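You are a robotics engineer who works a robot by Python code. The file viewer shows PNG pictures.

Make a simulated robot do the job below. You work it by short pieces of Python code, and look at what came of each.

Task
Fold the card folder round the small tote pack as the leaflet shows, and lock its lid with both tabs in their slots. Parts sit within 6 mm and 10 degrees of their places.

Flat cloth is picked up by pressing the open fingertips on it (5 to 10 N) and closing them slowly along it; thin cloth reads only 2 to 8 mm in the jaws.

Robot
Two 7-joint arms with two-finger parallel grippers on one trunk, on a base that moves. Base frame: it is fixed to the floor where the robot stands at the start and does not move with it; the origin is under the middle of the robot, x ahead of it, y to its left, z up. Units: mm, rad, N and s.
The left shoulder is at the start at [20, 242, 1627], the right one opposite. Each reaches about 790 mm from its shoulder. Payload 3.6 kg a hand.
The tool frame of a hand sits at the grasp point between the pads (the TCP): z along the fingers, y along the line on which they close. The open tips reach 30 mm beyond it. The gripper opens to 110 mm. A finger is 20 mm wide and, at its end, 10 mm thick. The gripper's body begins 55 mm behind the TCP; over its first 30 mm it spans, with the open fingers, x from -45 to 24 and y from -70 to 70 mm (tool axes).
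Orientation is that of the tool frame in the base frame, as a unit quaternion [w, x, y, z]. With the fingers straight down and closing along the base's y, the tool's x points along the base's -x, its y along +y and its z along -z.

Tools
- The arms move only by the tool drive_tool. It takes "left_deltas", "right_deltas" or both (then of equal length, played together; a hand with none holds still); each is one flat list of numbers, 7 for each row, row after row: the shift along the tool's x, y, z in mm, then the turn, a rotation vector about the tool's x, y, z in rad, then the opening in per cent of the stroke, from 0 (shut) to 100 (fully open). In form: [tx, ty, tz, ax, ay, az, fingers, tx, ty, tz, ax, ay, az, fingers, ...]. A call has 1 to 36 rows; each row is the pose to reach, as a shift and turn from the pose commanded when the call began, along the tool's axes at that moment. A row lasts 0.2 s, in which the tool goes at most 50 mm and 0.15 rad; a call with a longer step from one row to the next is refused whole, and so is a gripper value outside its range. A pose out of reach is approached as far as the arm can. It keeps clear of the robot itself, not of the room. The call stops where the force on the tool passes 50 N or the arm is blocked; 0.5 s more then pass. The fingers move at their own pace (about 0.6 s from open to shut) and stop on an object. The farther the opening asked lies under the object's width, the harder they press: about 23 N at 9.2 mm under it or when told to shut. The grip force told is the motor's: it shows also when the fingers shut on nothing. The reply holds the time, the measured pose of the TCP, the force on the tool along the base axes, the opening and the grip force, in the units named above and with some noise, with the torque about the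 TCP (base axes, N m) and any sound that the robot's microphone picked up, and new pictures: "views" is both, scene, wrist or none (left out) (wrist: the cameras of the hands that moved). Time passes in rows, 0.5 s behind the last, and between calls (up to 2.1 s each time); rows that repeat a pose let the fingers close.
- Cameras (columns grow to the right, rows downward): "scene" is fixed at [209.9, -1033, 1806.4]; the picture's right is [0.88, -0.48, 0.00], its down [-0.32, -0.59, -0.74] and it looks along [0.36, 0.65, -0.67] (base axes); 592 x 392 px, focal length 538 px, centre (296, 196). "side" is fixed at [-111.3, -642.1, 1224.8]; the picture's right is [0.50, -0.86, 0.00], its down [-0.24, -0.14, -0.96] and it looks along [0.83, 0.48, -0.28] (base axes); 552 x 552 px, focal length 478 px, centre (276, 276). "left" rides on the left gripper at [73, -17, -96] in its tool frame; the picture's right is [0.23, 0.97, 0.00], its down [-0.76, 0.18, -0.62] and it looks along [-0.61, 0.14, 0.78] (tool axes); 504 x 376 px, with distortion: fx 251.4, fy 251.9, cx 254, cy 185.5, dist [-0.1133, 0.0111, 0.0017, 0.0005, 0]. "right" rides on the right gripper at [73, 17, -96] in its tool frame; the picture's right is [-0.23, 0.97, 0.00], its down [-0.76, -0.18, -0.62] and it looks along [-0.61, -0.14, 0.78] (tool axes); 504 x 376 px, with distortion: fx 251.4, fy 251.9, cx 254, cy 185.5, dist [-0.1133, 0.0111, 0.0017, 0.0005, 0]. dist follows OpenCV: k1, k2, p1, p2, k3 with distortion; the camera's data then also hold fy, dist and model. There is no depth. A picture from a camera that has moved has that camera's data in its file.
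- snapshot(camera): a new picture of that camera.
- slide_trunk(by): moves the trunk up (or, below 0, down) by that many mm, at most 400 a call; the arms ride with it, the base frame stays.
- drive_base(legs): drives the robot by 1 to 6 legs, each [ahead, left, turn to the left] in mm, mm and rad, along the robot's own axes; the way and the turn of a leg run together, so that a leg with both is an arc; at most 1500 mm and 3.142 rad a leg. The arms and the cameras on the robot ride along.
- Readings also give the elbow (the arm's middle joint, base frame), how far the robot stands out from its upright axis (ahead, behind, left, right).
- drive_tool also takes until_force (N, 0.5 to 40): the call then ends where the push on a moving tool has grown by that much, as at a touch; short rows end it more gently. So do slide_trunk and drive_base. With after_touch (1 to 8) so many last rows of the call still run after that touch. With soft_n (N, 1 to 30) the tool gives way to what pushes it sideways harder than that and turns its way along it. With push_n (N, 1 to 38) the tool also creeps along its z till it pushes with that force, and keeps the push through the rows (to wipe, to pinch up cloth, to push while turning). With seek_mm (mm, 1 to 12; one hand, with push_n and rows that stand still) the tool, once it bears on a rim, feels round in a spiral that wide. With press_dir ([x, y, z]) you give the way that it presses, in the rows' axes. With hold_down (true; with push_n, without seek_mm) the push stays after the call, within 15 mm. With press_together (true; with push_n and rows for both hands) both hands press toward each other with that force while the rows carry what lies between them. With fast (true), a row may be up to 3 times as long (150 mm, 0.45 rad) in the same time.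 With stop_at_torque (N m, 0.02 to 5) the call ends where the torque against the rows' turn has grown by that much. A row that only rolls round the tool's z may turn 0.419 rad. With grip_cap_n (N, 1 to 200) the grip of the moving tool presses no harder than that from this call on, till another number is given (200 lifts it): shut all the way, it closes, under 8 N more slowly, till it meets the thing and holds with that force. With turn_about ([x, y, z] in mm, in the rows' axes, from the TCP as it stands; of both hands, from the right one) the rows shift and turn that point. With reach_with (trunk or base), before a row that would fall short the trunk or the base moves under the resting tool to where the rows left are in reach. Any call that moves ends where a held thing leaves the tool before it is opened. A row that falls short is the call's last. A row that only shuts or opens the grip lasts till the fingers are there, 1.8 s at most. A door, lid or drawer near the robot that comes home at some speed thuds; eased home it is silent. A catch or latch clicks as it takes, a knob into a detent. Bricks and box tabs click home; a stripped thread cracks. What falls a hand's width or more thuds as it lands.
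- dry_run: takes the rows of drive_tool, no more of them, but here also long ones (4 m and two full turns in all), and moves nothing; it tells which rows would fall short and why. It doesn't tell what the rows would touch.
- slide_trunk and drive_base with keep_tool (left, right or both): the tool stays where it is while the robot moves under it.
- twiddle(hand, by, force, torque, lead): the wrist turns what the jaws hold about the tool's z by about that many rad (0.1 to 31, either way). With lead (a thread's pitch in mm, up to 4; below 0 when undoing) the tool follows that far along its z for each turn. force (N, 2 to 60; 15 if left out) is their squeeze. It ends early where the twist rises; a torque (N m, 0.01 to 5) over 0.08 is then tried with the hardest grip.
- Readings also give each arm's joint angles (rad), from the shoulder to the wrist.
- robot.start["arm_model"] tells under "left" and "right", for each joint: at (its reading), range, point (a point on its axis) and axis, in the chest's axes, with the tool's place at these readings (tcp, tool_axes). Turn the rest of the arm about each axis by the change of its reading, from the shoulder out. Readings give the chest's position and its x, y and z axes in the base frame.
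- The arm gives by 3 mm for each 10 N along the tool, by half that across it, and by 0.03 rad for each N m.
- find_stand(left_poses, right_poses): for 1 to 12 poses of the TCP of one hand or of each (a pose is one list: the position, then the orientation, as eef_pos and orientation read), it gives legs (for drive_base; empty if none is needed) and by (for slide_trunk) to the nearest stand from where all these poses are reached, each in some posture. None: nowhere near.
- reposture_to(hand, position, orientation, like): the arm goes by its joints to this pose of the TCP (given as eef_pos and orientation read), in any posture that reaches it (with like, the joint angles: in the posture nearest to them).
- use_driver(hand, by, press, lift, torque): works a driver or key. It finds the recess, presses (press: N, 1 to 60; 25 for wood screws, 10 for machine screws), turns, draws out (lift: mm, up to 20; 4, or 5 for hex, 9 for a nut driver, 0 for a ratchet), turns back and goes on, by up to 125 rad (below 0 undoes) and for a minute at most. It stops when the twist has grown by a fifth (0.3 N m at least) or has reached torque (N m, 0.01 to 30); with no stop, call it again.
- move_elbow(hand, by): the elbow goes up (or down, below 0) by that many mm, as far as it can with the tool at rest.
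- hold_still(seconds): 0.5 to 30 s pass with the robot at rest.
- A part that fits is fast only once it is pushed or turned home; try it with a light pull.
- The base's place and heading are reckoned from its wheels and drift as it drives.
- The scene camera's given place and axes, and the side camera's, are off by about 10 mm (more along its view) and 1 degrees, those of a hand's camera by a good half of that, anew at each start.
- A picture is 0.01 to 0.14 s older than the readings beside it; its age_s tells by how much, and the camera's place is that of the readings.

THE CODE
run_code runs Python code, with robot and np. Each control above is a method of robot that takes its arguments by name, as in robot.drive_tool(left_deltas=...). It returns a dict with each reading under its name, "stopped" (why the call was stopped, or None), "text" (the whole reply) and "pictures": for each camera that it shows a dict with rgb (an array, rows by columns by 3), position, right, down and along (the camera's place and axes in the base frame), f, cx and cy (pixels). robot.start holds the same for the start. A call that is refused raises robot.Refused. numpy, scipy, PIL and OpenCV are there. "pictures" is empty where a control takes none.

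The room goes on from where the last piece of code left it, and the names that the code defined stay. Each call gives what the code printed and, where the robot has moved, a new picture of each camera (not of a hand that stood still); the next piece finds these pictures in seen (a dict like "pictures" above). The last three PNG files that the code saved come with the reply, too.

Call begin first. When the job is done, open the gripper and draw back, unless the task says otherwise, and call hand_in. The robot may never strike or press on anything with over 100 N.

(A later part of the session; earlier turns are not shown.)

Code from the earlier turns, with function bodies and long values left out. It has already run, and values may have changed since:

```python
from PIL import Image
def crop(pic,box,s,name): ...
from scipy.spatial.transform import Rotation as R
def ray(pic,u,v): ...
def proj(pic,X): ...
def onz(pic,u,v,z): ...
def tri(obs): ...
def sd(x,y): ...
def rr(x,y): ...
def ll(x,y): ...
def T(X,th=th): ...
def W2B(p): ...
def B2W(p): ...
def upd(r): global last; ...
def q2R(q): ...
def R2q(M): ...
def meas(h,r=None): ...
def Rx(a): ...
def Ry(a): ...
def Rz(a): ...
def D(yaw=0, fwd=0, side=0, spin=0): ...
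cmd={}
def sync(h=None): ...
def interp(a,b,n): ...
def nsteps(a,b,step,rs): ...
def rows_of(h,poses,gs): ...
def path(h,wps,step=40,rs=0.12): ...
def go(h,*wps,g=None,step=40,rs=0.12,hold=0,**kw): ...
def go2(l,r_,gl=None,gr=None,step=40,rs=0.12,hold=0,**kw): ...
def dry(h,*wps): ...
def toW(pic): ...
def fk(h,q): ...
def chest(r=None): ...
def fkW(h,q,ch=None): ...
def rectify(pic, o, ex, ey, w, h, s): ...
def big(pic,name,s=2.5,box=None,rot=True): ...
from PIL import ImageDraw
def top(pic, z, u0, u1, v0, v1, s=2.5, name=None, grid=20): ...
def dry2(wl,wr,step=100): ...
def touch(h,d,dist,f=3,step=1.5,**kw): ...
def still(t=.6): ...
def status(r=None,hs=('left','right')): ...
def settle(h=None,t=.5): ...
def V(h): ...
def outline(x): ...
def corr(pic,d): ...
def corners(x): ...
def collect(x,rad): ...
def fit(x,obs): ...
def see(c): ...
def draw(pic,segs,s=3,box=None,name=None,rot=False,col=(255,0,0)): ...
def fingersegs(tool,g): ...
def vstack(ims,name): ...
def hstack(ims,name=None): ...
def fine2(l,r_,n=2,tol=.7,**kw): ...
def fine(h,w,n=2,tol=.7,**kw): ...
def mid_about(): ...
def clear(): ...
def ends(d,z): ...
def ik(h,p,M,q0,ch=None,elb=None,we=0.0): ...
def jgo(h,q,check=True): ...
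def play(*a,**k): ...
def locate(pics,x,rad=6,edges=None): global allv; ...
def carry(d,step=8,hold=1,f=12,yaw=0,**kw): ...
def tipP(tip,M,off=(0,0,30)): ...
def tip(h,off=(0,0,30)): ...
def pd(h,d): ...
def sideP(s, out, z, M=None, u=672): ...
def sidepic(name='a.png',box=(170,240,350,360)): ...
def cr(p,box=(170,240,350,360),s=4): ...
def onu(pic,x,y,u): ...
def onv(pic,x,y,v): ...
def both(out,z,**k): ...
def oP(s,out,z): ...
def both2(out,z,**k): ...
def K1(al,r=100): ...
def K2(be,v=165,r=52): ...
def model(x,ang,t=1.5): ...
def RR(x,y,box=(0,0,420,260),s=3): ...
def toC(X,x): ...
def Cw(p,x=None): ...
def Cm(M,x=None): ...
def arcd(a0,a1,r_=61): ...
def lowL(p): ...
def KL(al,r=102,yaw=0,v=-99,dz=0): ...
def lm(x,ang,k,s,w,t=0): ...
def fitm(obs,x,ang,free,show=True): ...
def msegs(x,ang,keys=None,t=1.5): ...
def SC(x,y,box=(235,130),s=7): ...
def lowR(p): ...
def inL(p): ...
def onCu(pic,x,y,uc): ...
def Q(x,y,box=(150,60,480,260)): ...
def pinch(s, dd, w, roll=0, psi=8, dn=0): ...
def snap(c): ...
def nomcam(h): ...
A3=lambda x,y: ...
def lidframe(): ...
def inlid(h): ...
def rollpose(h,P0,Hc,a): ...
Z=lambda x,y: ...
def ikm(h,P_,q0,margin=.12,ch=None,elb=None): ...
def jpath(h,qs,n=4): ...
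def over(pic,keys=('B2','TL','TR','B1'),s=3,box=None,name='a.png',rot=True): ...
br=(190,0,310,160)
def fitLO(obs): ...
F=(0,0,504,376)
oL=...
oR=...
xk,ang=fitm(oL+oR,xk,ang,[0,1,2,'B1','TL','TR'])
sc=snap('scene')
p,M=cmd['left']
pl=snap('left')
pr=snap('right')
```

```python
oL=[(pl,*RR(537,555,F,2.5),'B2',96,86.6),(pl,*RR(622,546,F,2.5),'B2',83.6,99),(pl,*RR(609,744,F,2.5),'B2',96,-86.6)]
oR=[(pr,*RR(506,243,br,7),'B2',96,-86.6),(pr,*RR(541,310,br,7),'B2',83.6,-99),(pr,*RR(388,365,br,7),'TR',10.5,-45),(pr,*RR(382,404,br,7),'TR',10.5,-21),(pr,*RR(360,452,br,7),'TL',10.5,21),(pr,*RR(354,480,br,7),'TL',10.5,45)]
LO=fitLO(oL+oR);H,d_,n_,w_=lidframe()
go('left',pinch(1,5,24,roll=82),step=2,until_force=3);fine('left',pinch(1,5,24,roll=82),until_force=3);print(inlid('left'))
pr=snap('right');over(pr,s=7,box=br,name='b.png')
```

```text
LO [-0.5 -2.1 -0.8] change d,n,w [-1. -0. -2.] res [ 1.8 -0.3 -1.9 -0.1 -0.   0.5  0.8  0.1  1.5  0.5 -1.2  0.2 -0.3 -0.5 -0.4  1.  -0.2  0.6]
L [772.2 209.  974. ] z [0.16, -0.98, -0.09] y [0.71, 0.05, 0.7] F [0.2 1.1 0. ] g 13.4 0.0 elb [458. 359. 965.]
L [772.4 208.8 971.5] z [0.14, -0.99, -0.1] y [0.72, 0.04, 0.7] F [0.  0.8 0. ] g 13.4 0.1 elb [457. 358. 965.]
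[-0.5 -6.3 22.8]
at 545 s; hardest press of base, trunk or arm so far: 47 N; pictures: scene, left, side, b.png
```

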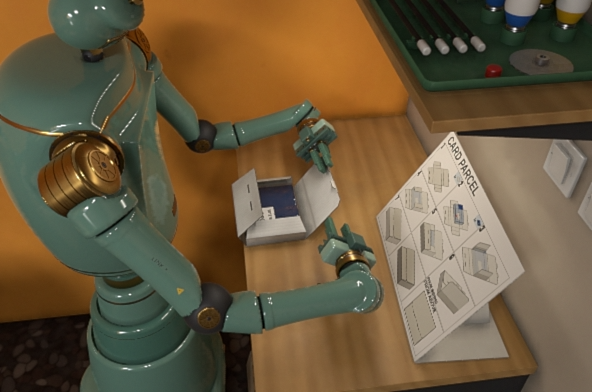

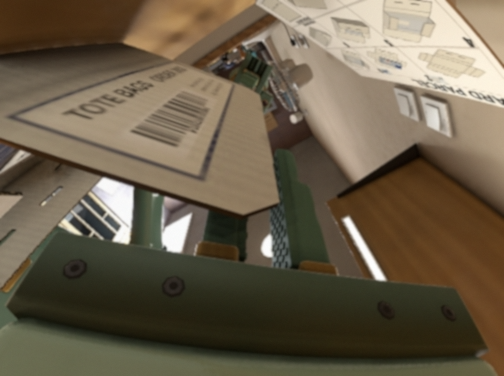

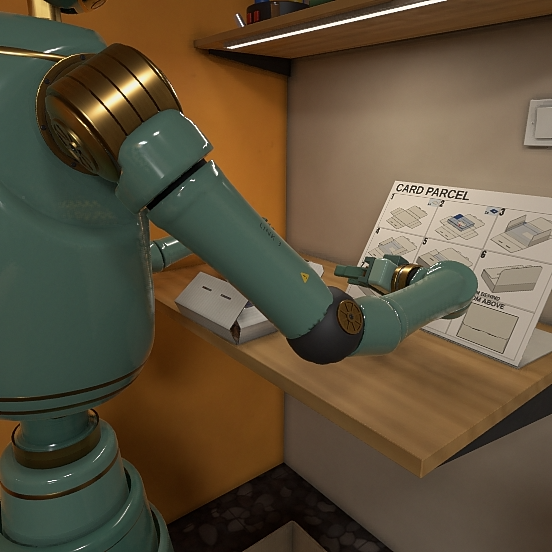

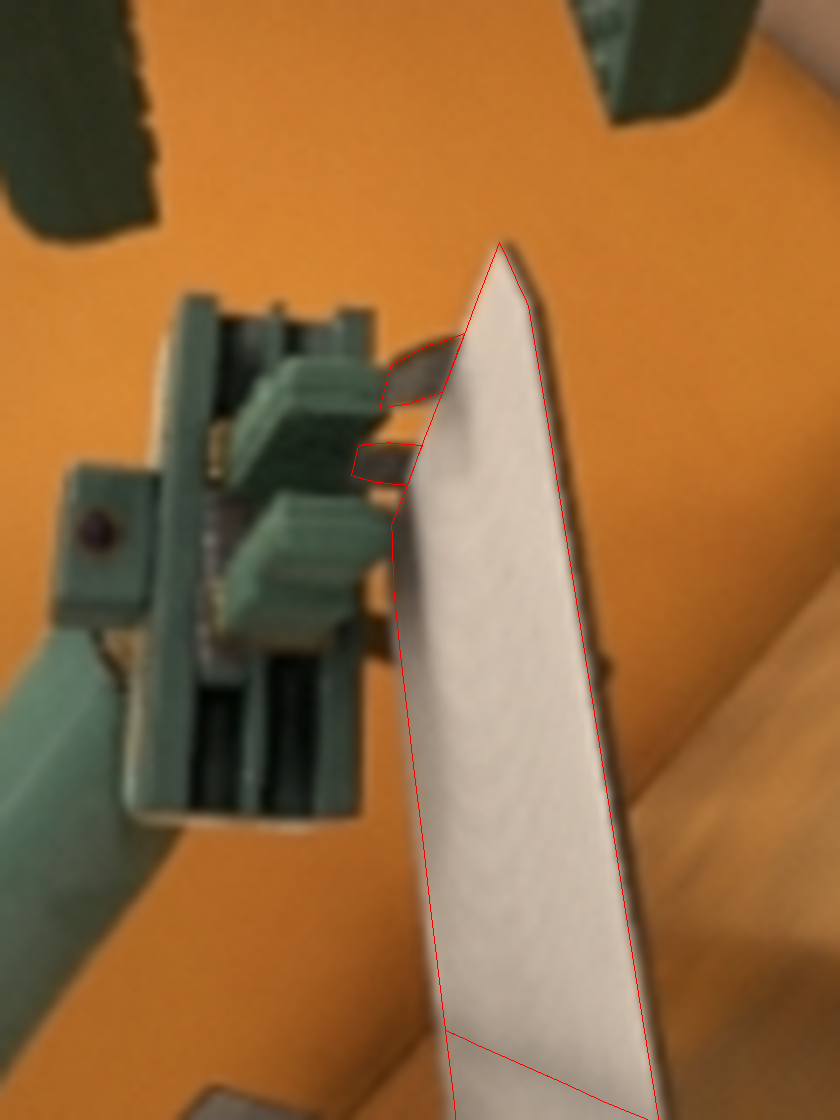

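```python
p,M=cmd['left'];go('left',(p+n_*1.6+d_*1.0,M),step=1)
play(L=[cmd['left']]*8,gl=0,grip_cap_n=8);print(inlid('left'))
pr0=snap('right')
P0_=cmd['left'];Hc=H.copy()
play(L=[rollpose('left',P0_,Hc,a) for a in np.arange(3,31,3)],until_force=10)
upd(robot.hold_still(seconds=1));pr1=snap('right')
play(L=[rollpose('left',P0_,Hc,a) for a in np.arange(27,8,-3)],until_force=10);pr2=snap('right')
play(L=[cmd['left']]*4,gl=11)
pr3=snap('right')
b2=(225,60,290,135)
hstack([cr(p_,b2,6).rotate(180) for p_ in(pr0,pr1,pr2,pr3)]).save('a.png')
```

```text
L [775.6 208.4 970.5] z [0.14, -0.99, -0.1] y [0.72, 0.04, 0.7] F [-0.9 -0.4 -0.5] g 13.4 0.0 elb [460. 361. 966.]
L [775.9 208.5 970.2] z [0.15, -0.98, -0.1] y [0.72, 0.04, 0.7] F [-0.3 -0.4 -0.9] g 1.3 7.0 elb [460. 358. 963.]
[ 0.6 -2.7 22.4]
L [770.8 207.  963.6] z [0.18, -0.98, -0.03] y [0.28, 0.02, 0.96] F [0.2 0.2 2.3] g 1.6 7.6 elb [456. 330. 961.]
L [773.3 209.1 970. ] z [0.16, -0.98, -0.08] y [0.61, 0.03, 0.79] F [ 0.6 -0.2 -0.2] g 1.7 7.9 elb [460. 350. 963.]
L [773.7 208.3 969. ] z [0.16, -0.98, -0.08] y [0.6, 0.03, 0.8] F [0.5 0.1 0.7] g 12.5 0.1 elb [460. 350. 963.]
at 555 s; hardest press of base, trunk or arm so far: 47 N; pictures: scene, left, side, a.png
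```

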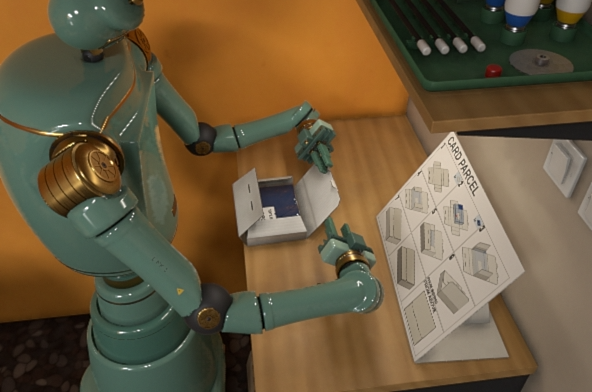

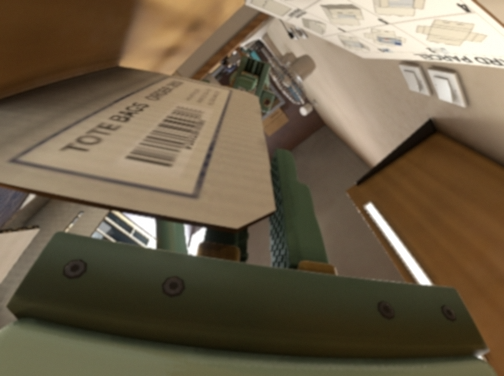

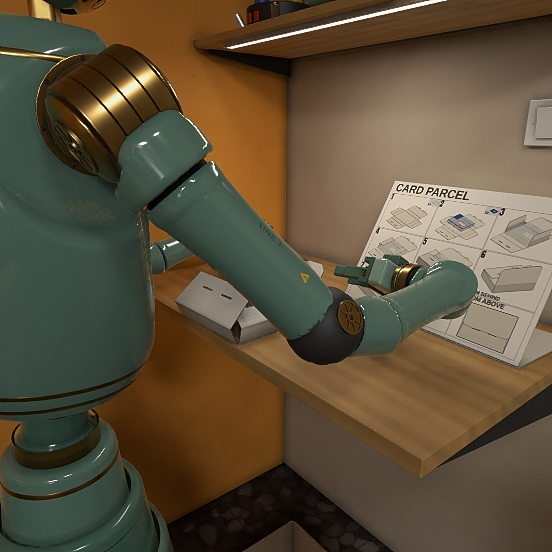

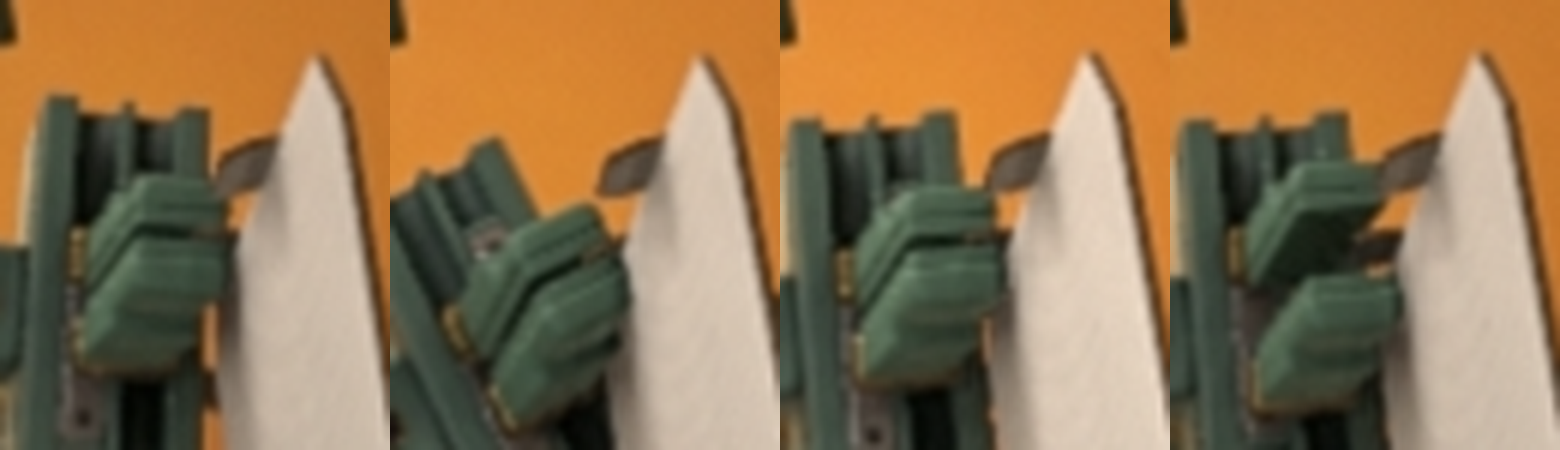

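```python
p,M=cmd['left'];go('left',(p-M[:,0]*22,M),step=2)
pr=snap('right');pl=snap('left');b3=(220,70,280,135);big(pr,'a.png',14,b3);big(pl,'b.png',2.5)
```

```text
L [757.3 205.1 981.9] z [0.16, -0.98, -0.08] y [0.6, 0.03, 0.8] F [-0.6 -0.6 -0.2] g 12.5 0.1 elb [446. 350. 955.]
at 557 s; hardest press of base, trunk or arm so far: 47 N; pictures: scene, left, side, a.png, b.png
```

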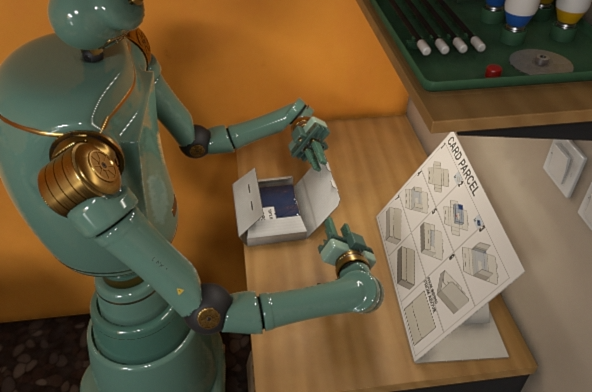

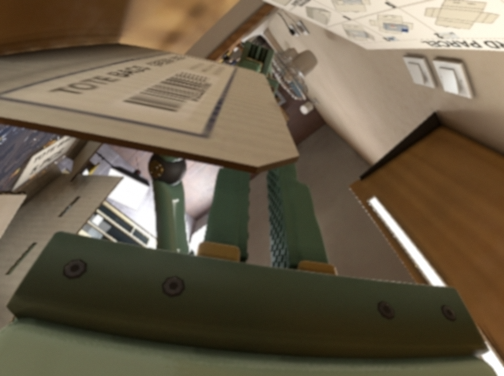

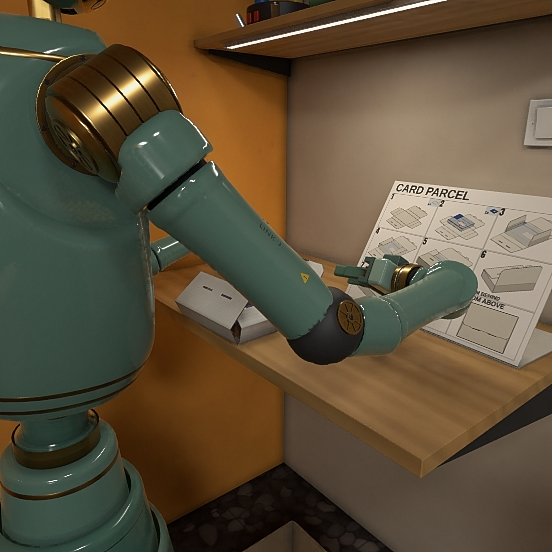

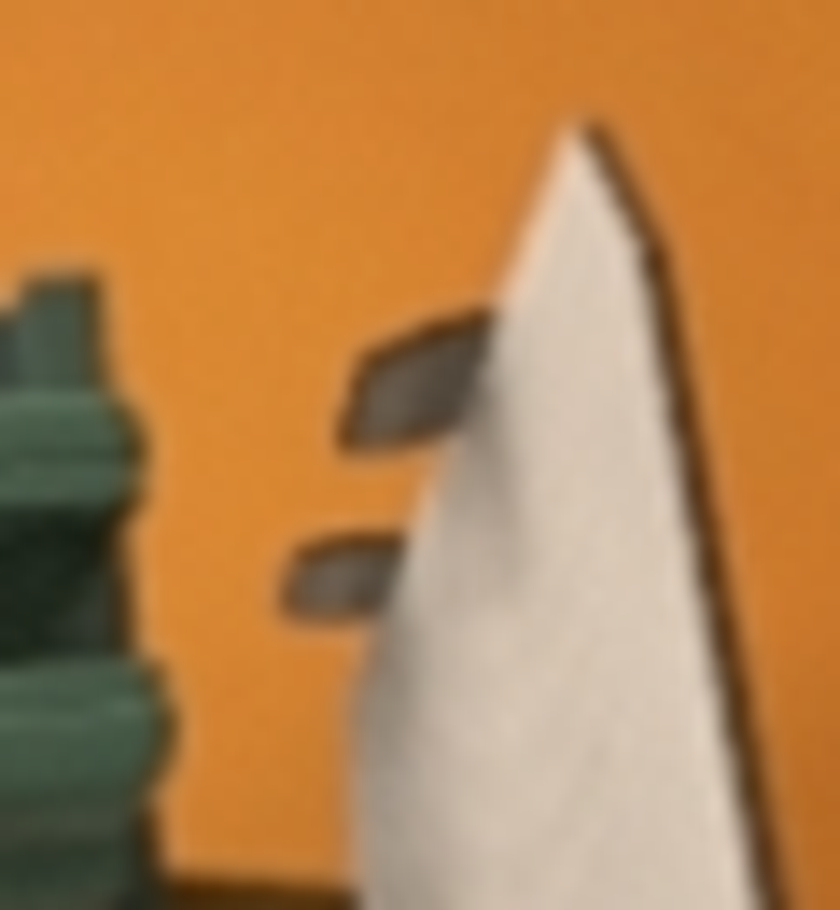

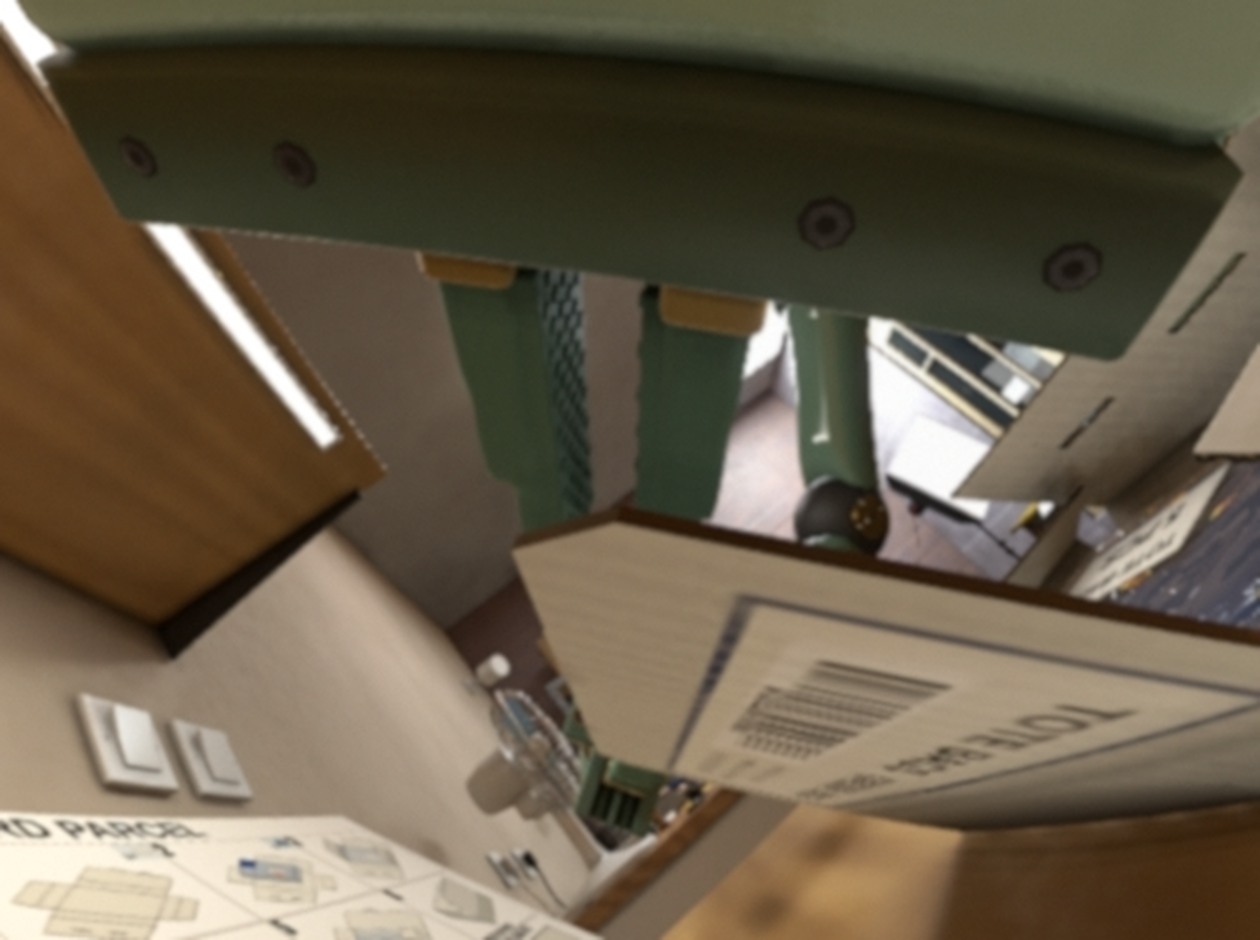

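```python
oL=[(pl,*RR(516,546,F,2.5),'B2',96,86.6),(pl,*RR(622,513,F,2.5),'B2',83.6,99),(pl,*RR(597,754,F,2.5),'B2',96,-86.6),(pl,*RR(962,830,F,2.5),'B1',0,-99,1)]
oR=[(pr,*RR(588,122,b3,14),'B2',96,-86.6),(pr,*RR(655,250,b3,14),'B2',83.6,-99),(pr,*RR(362,360,b3,14),'TR',10.5,-45),(pr,*RR(340,445,b3,14),'TR',10.5,-21),(pr,*RR(297,550,b3,14),'TL',10.5,21),(pr,*RR(282,610,b3,14),'TL',10.5,45)]
xk,ang=fitm(oL+oR,xk,ang,[0,1,2,'B1','TL','TR']);LO=np.zeros(3);H,d_,n_,w_=lidframe()
over(pr,s=14,box=b3,name='a.png')
p,M=cmd['left'];go('left',(p+np.array([0,10,60]),M),step=10);clear()
dry('right',pinch(-1,30,90,roll=50),pinch(-1,24,60,roll=98),pinch(-1,20,25,roll=98),pinch(-1,5,25,roll=98))
print(inlid('right'))
```

```text
[635.1 148.9   3.6] {'R1': 82.3, 'R2': 76.1, 'L1': 81.4, 'L2': 68.1, 'F1': 67.6, 'F2': 69.8, 'B1': 52.5, 'B2': 0.0, 'T': 0.0, 'TR': 105.4, 'TL': 92.9} res [ 1.  0. -1. -0. -1.  2. -2.  0.  0.  2.  0.  2. -1.  1. -1.  0. -1.  0. -1.  0.]
L [ 757.7  216.4 1041.8] z [0.16, -0.98, -0.08] y [0.6, 0.03, 0.8] F [ 0.  -0.1  1. ] g 12.5 0.0 elb [456. 370. 960.]
left elbow rel [ 163.  282. -283.] dist 326 | right elbow rel [ 204. -347. -233.] dist 402 | base [254.  91.] wall gap 109
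every row is in reach
[ -26.1  -25.8 -172.9]
at 559 s; hardest press of base, trunk or arm so far: 47 N; pictures: scene, left, side, a.png
```

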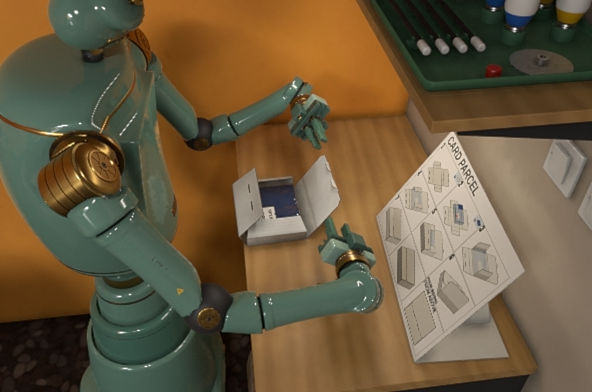

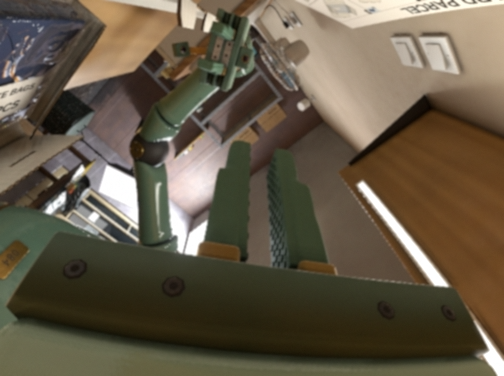

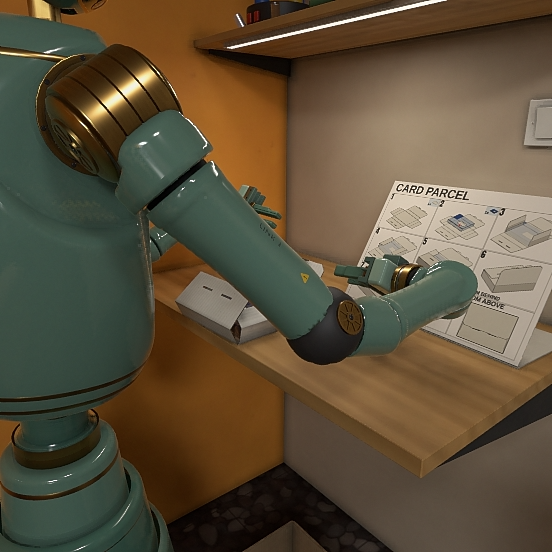

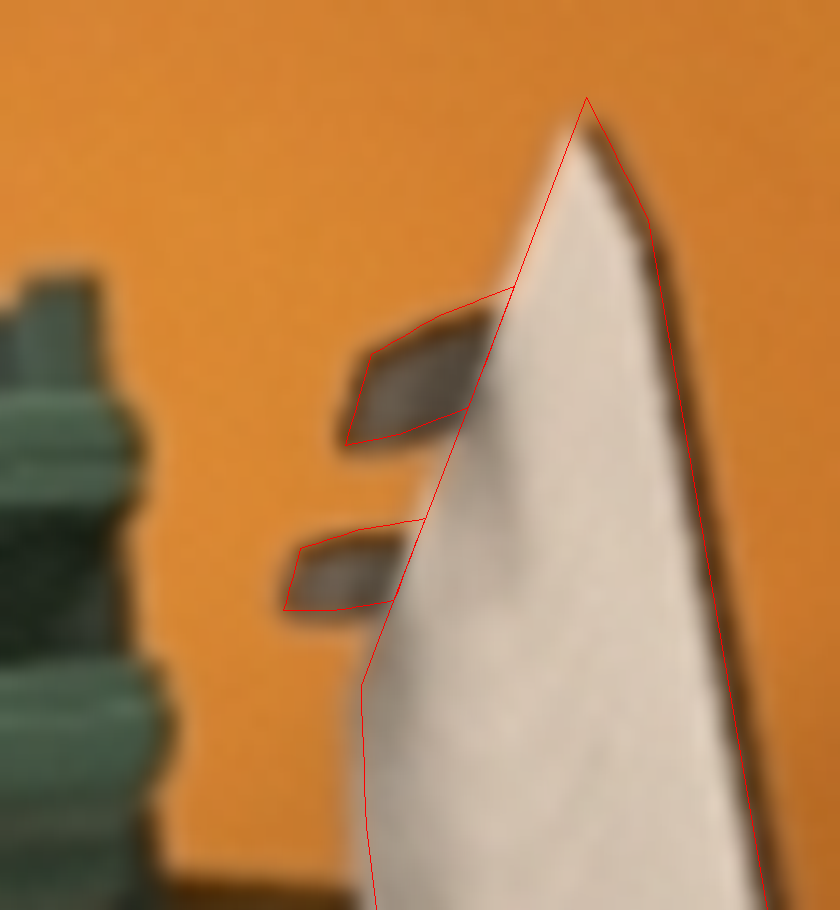

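```python
def campose(h,C,M): return (np.array(C,float)-M@np.array([73,17 if h=='right' else -17,-96.]),M)
def side_M(s,pitch,roll=0,w=None):
    w=np.array([0,1.,0]) if w is None else w
    e=-s*w;p=np.radians(pitch);up=R.from_rotvec(-w*np.radians(roll)).as_matrix()@np.array([0,0,1.])
    z=np.cos(p)*e-np.sin(p)*up;x=-(np.cos(p)*up+np.sin(p)*e);return np.stack([x,np.cross(z,x),z],1)
M_=side_M(-1,14,0,w_);P=campose('right',H-w_*135-n_*4,M_);print(P[0])
P1=(np.array([P[0][0],-45,P[0][2]]),M_)
dry('right',P1,P)
go('right',P1,P,g=5,step=15,rs=.06);clear()
pr=snap('right');b4=(190,0,310,110);big(pr,'a.png',9,b4);over(pr,s=9,box=b4,name='b.png')
```

```text
[ 807.   135.4 1009.5]
every row is in reach
R [ 808.9  133.7 1008.2] z [-0.06, 0.97, -0.24] y [-1.0, -0.06, -0.0] F [-1.  -1.2  0.6] g 5.0 0.0 elb [ 547. -143. 1032.]
left elbow rel [ 163.  282. -283.] dist 326 | right elbow rel [ 254. -231. -211.] dist 344 | base [254.  91.] wall gap 109
at 564 s; hardest press of base, trunk or arm so far: 47 N; pictures: scene, right, side, a.png, b.png
```

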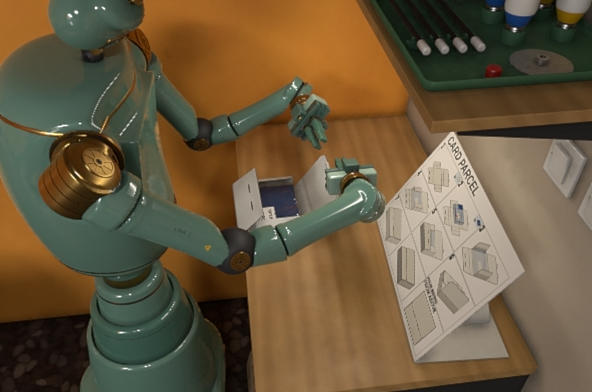

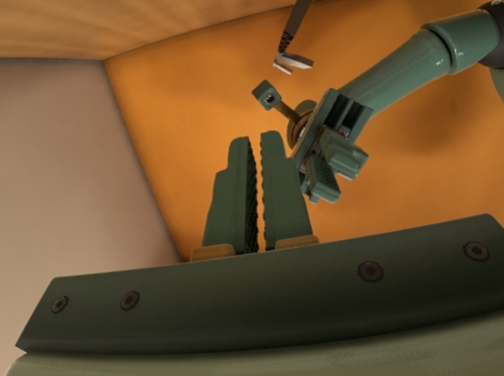

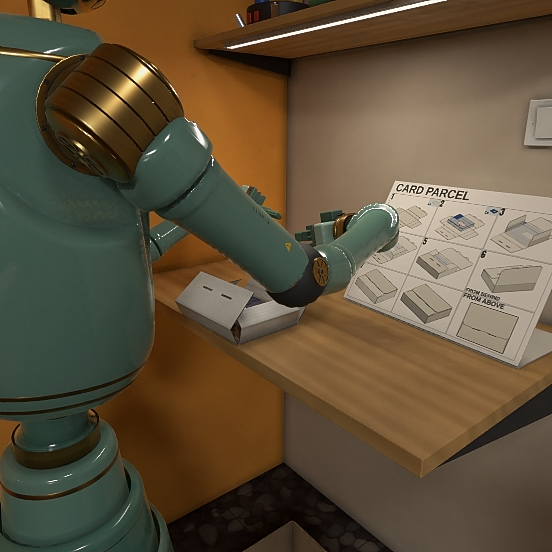

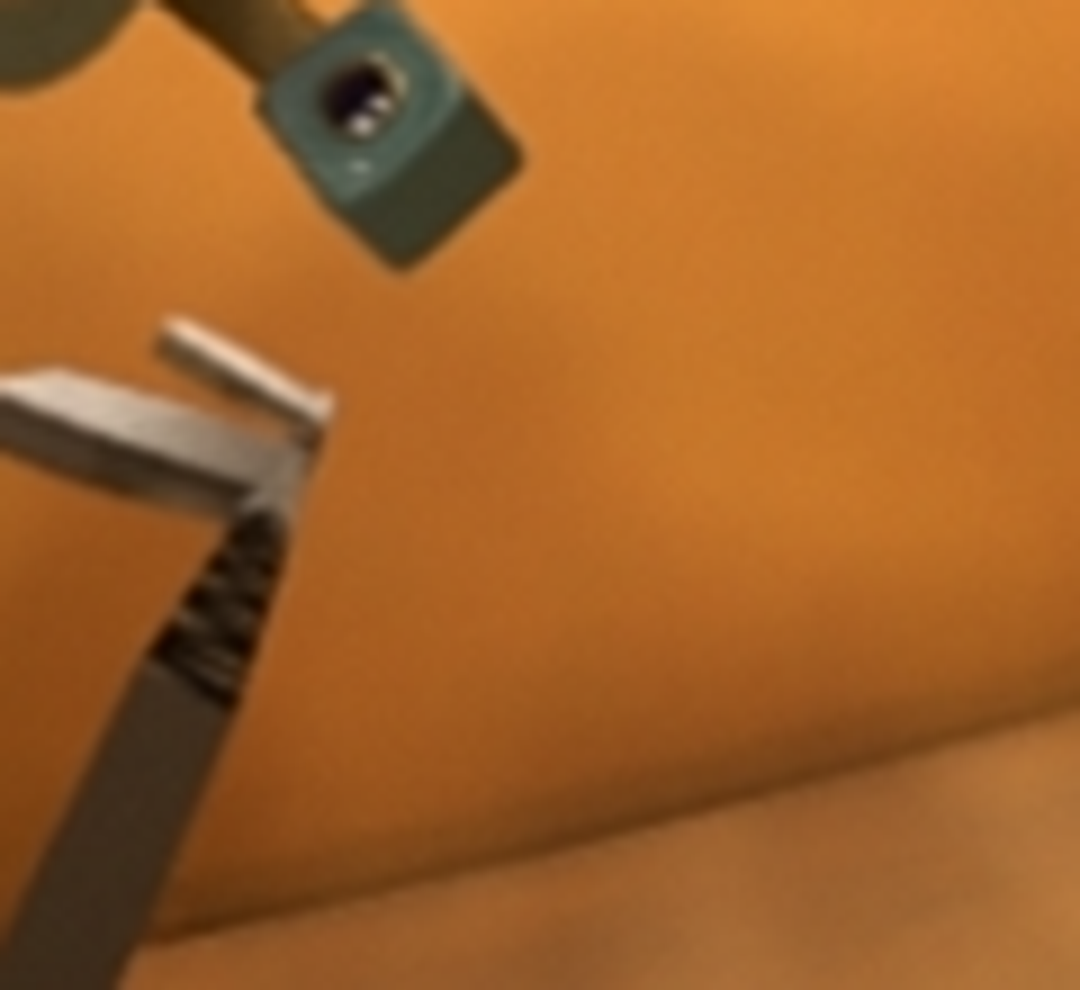

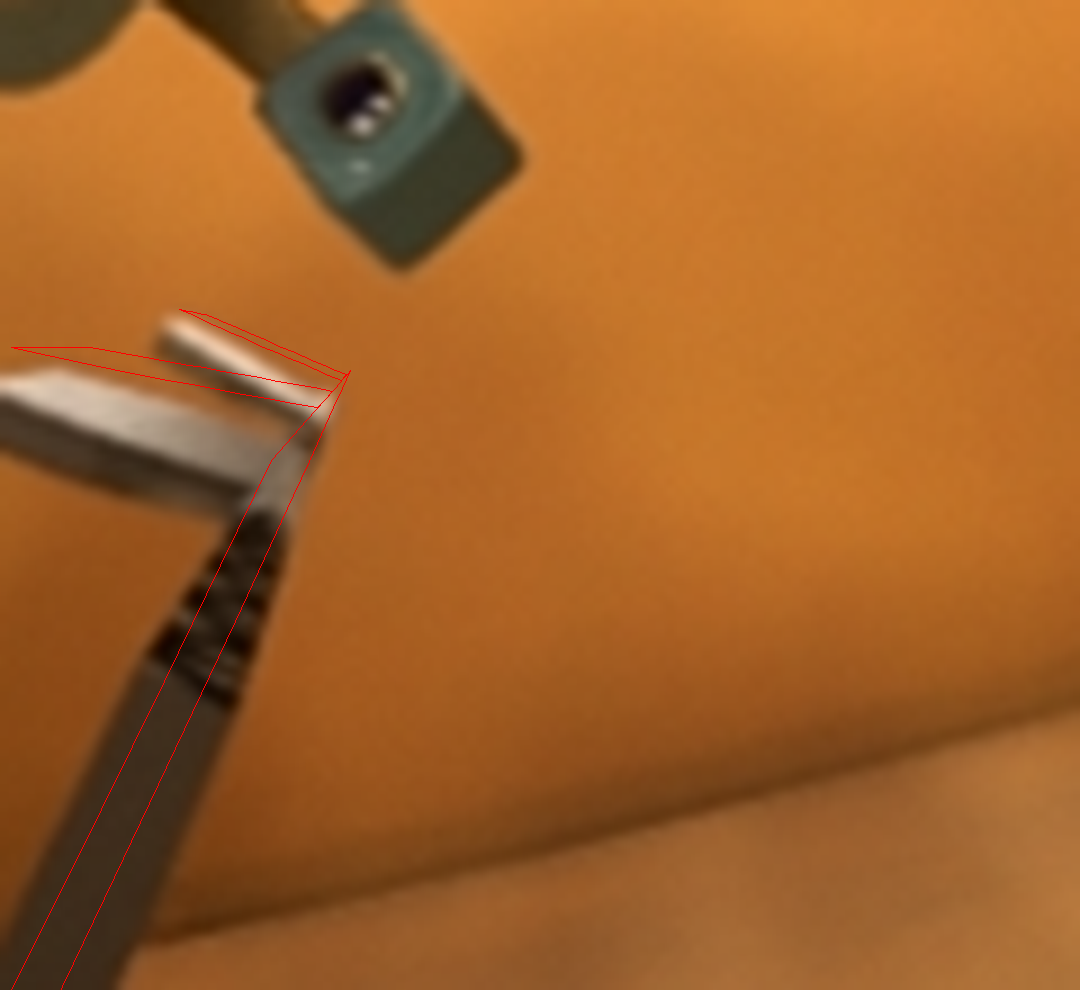

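```python
def edgeview(pic,w0,name=None,s=16,R_=25):
    H,d,n,w=lidframe();O=H+w*w0
    im=Image.fromarray(rectify(pic,O-n*R_+d*15,n,-d,R_+12,45,s));D_=ImageDraw.Draw(im,'RGBA')
    for k in range(-25,13,5): D_.line([((k+R_)*s,0),((k+R_)*s,im.height)],fill=(0,120,255,90))
    for k in range(-30,16,5): D_.line([(0,(15-k)*s),(im.width,(15-k)*s)],fill=(0,120,255,90))
    if name: im.save(name)
    return im
hstack([edgeview(pr,-48.5),edgeview(pr,17.5)]).save('a.png')
```

```text
at 564 s; hardest press of base, trunk or arm so far: 47 N; pictures: a.png
```

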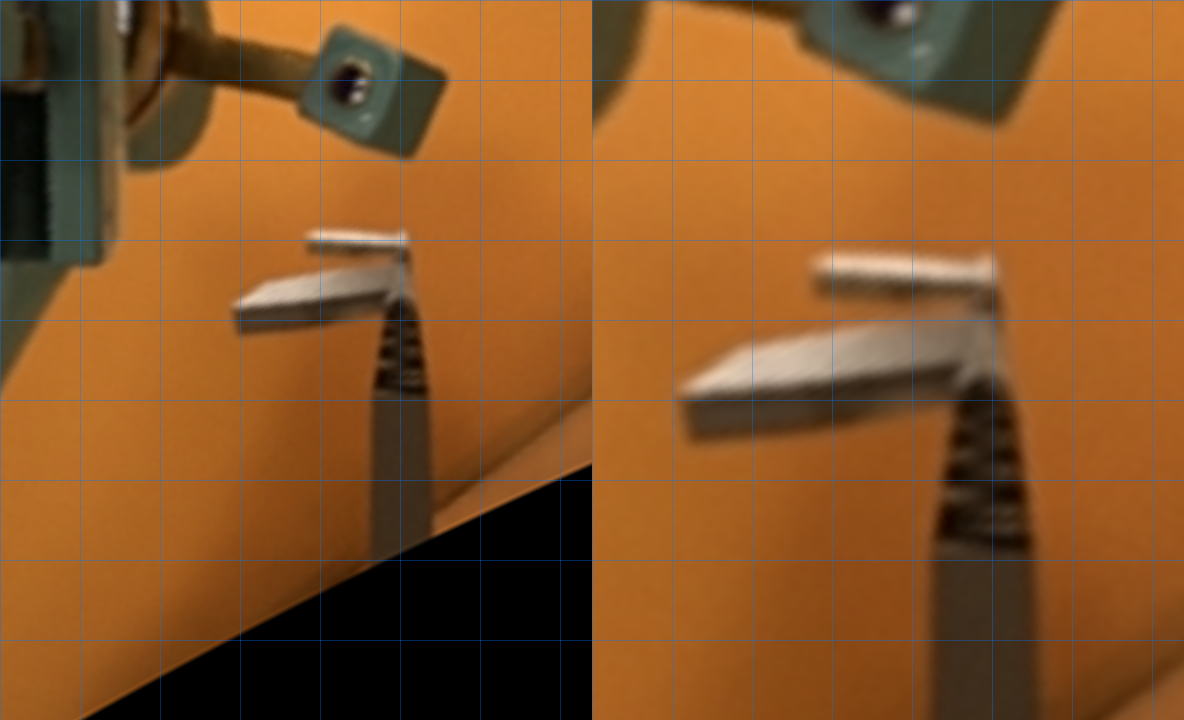

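```python
ang['TL']=88;ang['TR']=98;LO=-3*d_;H,d_,n_,w_=lidframe()
p,M=cmd['right']
wp=[(p-w_*70,M),pinch(-1,34,70,roll=70),pinch(-1,24,50,roll=95),pinch(-1,20,26,roll=95)]
for q in wp: print(q[0].round())
dry('right',*wp)
go('right',*wp,g=11,step=10,rs=.06,until_force=3);fine('right',pinch(-1,20,26,roll=95));clear()
pr=snap('right');over(pr,s=2.5);print(inlid('right'))
```

```text
[ 811.   66. 1009.]
[770.  59. 998.]
[763.  78. 977.]
[765. 103. 975.]
every row is in reach
R [766.6 104.2 975.3] z [0.05, 1.0, -0.08] y [-0.53, -0.04, -0.84] F [-0.3 -0.1  0.2] g 11.9 0.1 elb [ 471. -132.  973.]
R [764.6 102.5 975.7] z [0.06, 1.0, -0.08] y [-0.53, -0.04, -0.84] F [0.4 0.4 0.1] g 11.9 0.2 elb [ 468. -132.  970.]
left elbow rel [ 163.  282. -282.] dist 326 | right elbow rel [ 175. -220. -272.] dist 281 | base [254.  91.] wall gap 109
[ -1.5 -20.1 -26.1]
at 573 s; hardest press of base, trunk or arm so far: 47 N; pictures: scene, right, side, a.png
```

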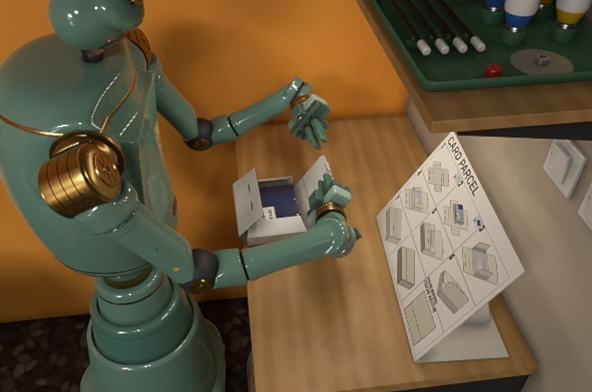

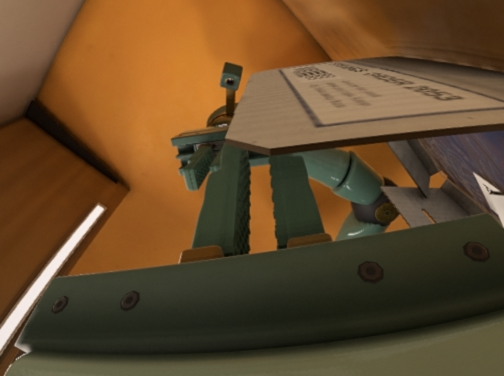

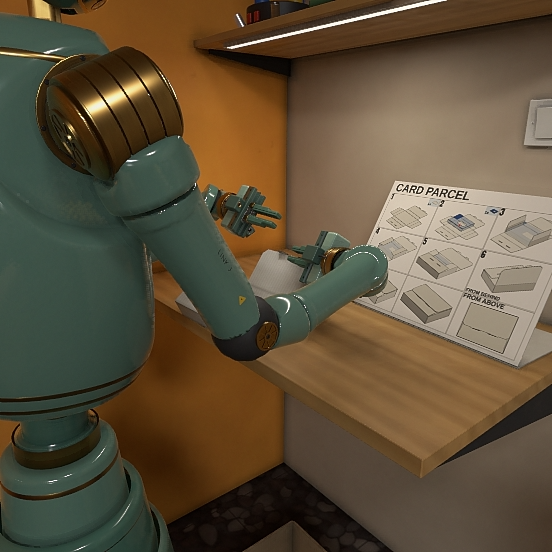

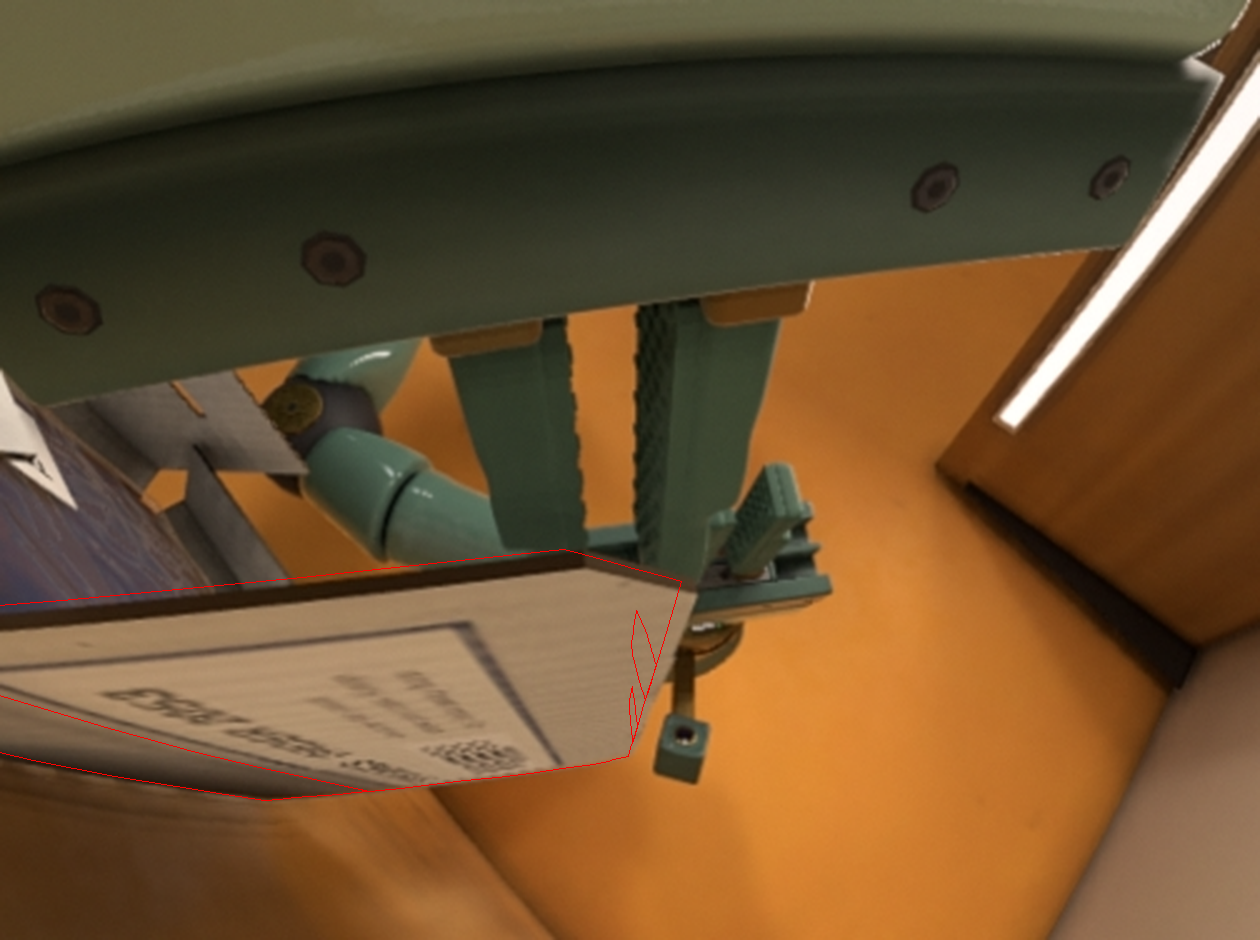

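```python
LO=fitLO([(pr,*RR(696,590,F,2.5),'B2',96,-86.6),(pr,*RR(586,559,F,2.5),'B2',83.6,-99),(pr,*RR(630,756,F,2.5),'B2',96,86.6)]);H,d_,n_,w_=lidframe()
go('right',pinch(-1,4.5,26,roll=95),step=2,until_force=3);fine('right',pinch(-1,4.5,26,roll=95),until_force=3);print(inlid('right'))
play(Rr=[cmd['right']]*8,gr=0,grip_cap_n=8)
P0_=cmd['right'];Hc=H.copy()
play(Rr=[rollpose('right',P0_,Hc,a) for a in np.linspace(-3,-25,9)],until_force=10)
upd(robot.hold_still(seconds=1))
play(Rr=[rollpose('right',P0_,Hc,a) for a in np.linspace(-22,-5,7)],until_force=10)
play(Rr=[cmd['right']]*4,gr=11)
p,M=cmd['right'];go('right',(p-M[:,0]*22,M),step=2)
p,M=cmd['right'];P=campose('right',H-w_*135-n_*2,M_)
go('right',(p-w_*40+np.array([0,0,25]),M),(P[0]-w_*60,M_),P,g=5,step=12,rs=.07,until_force=3);settle('right')
pr=snap('right');hstack([edgeview(pr,-48.5),edgeview(pr,17.5)]).save('a.png')
```

```text
LO [-0.8  2.8 -0.9] change d,n,w [1.9 0.1 2.9] res [ 0.2  0.4  0.2 -0.3 -1.4 -0.2]
R [777.6 105.7 966.4] z [0.06, 1.0, -0.07] y [-0.54, -0.03, -0.84] F [-0.6 -1.   0.8] g 11.9 0.0 elb [ 480. -125.  979.]
R [778.5 106.4 969.8] z [0.05, 1.0, -0.08] y [-0.54, -0.04, -0.84] F [-0.1  0.1  0.2] g 11.9 0.1 elb [ 481. -126.  979.]
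[  0.2  -5.4 -26. ]
R [779.3 106.4 969.8] z [0.05, 1.0, -0.08] y [-0.54, -0.04, -0.84] F [ 1.6 -0.2  2.1] g 1.5 7.9 elb [ 486. -128.  978.]
R [785.6 104.7 975.1] z [0.01, 0.99, -0.12] y [-0.84, -0.06, -0.54] F [ 0.3 -0.2  0.8] g 1.4 7.8 elb [ 501. -139.  990.]
R [780.1 106.  969.7] z [0.04, 1.0, -0.09] y [-0.61, -0.04, -0.79] F [ 1.4 -0.8  0.7] g 1.4 8.0 elb [ 487. -130.  982.]
R [778.1 104.8 969.9] z [0.04, 1.0, -0.09] y [-0.61, -0.04, -0.79] F [ 0.4 -0.2 -0.2] g 12.6 0.1 elb [ 484. -131.  978.]
R [761.4 108.6 983. ] z [0.05, 1.0, -0.09] y [-0.61, -0.04, -0.79] F [-0.7 -0.4 -0.7] g 12.6 0.0 elb [ 471. -132.  970.]
R [ 807.5  139.5 1008.3] z [-0.06, 0.97, -0.24] y [-1.0, -0.06, -0.0] F [1.2 0.1 1.2] g 6.2 0.0 elb [ 545. -139. 1036.]
at 596 s; hardest press of base, trunk or arm so far: 47 N; pictures: scene, right, side, a.png
```

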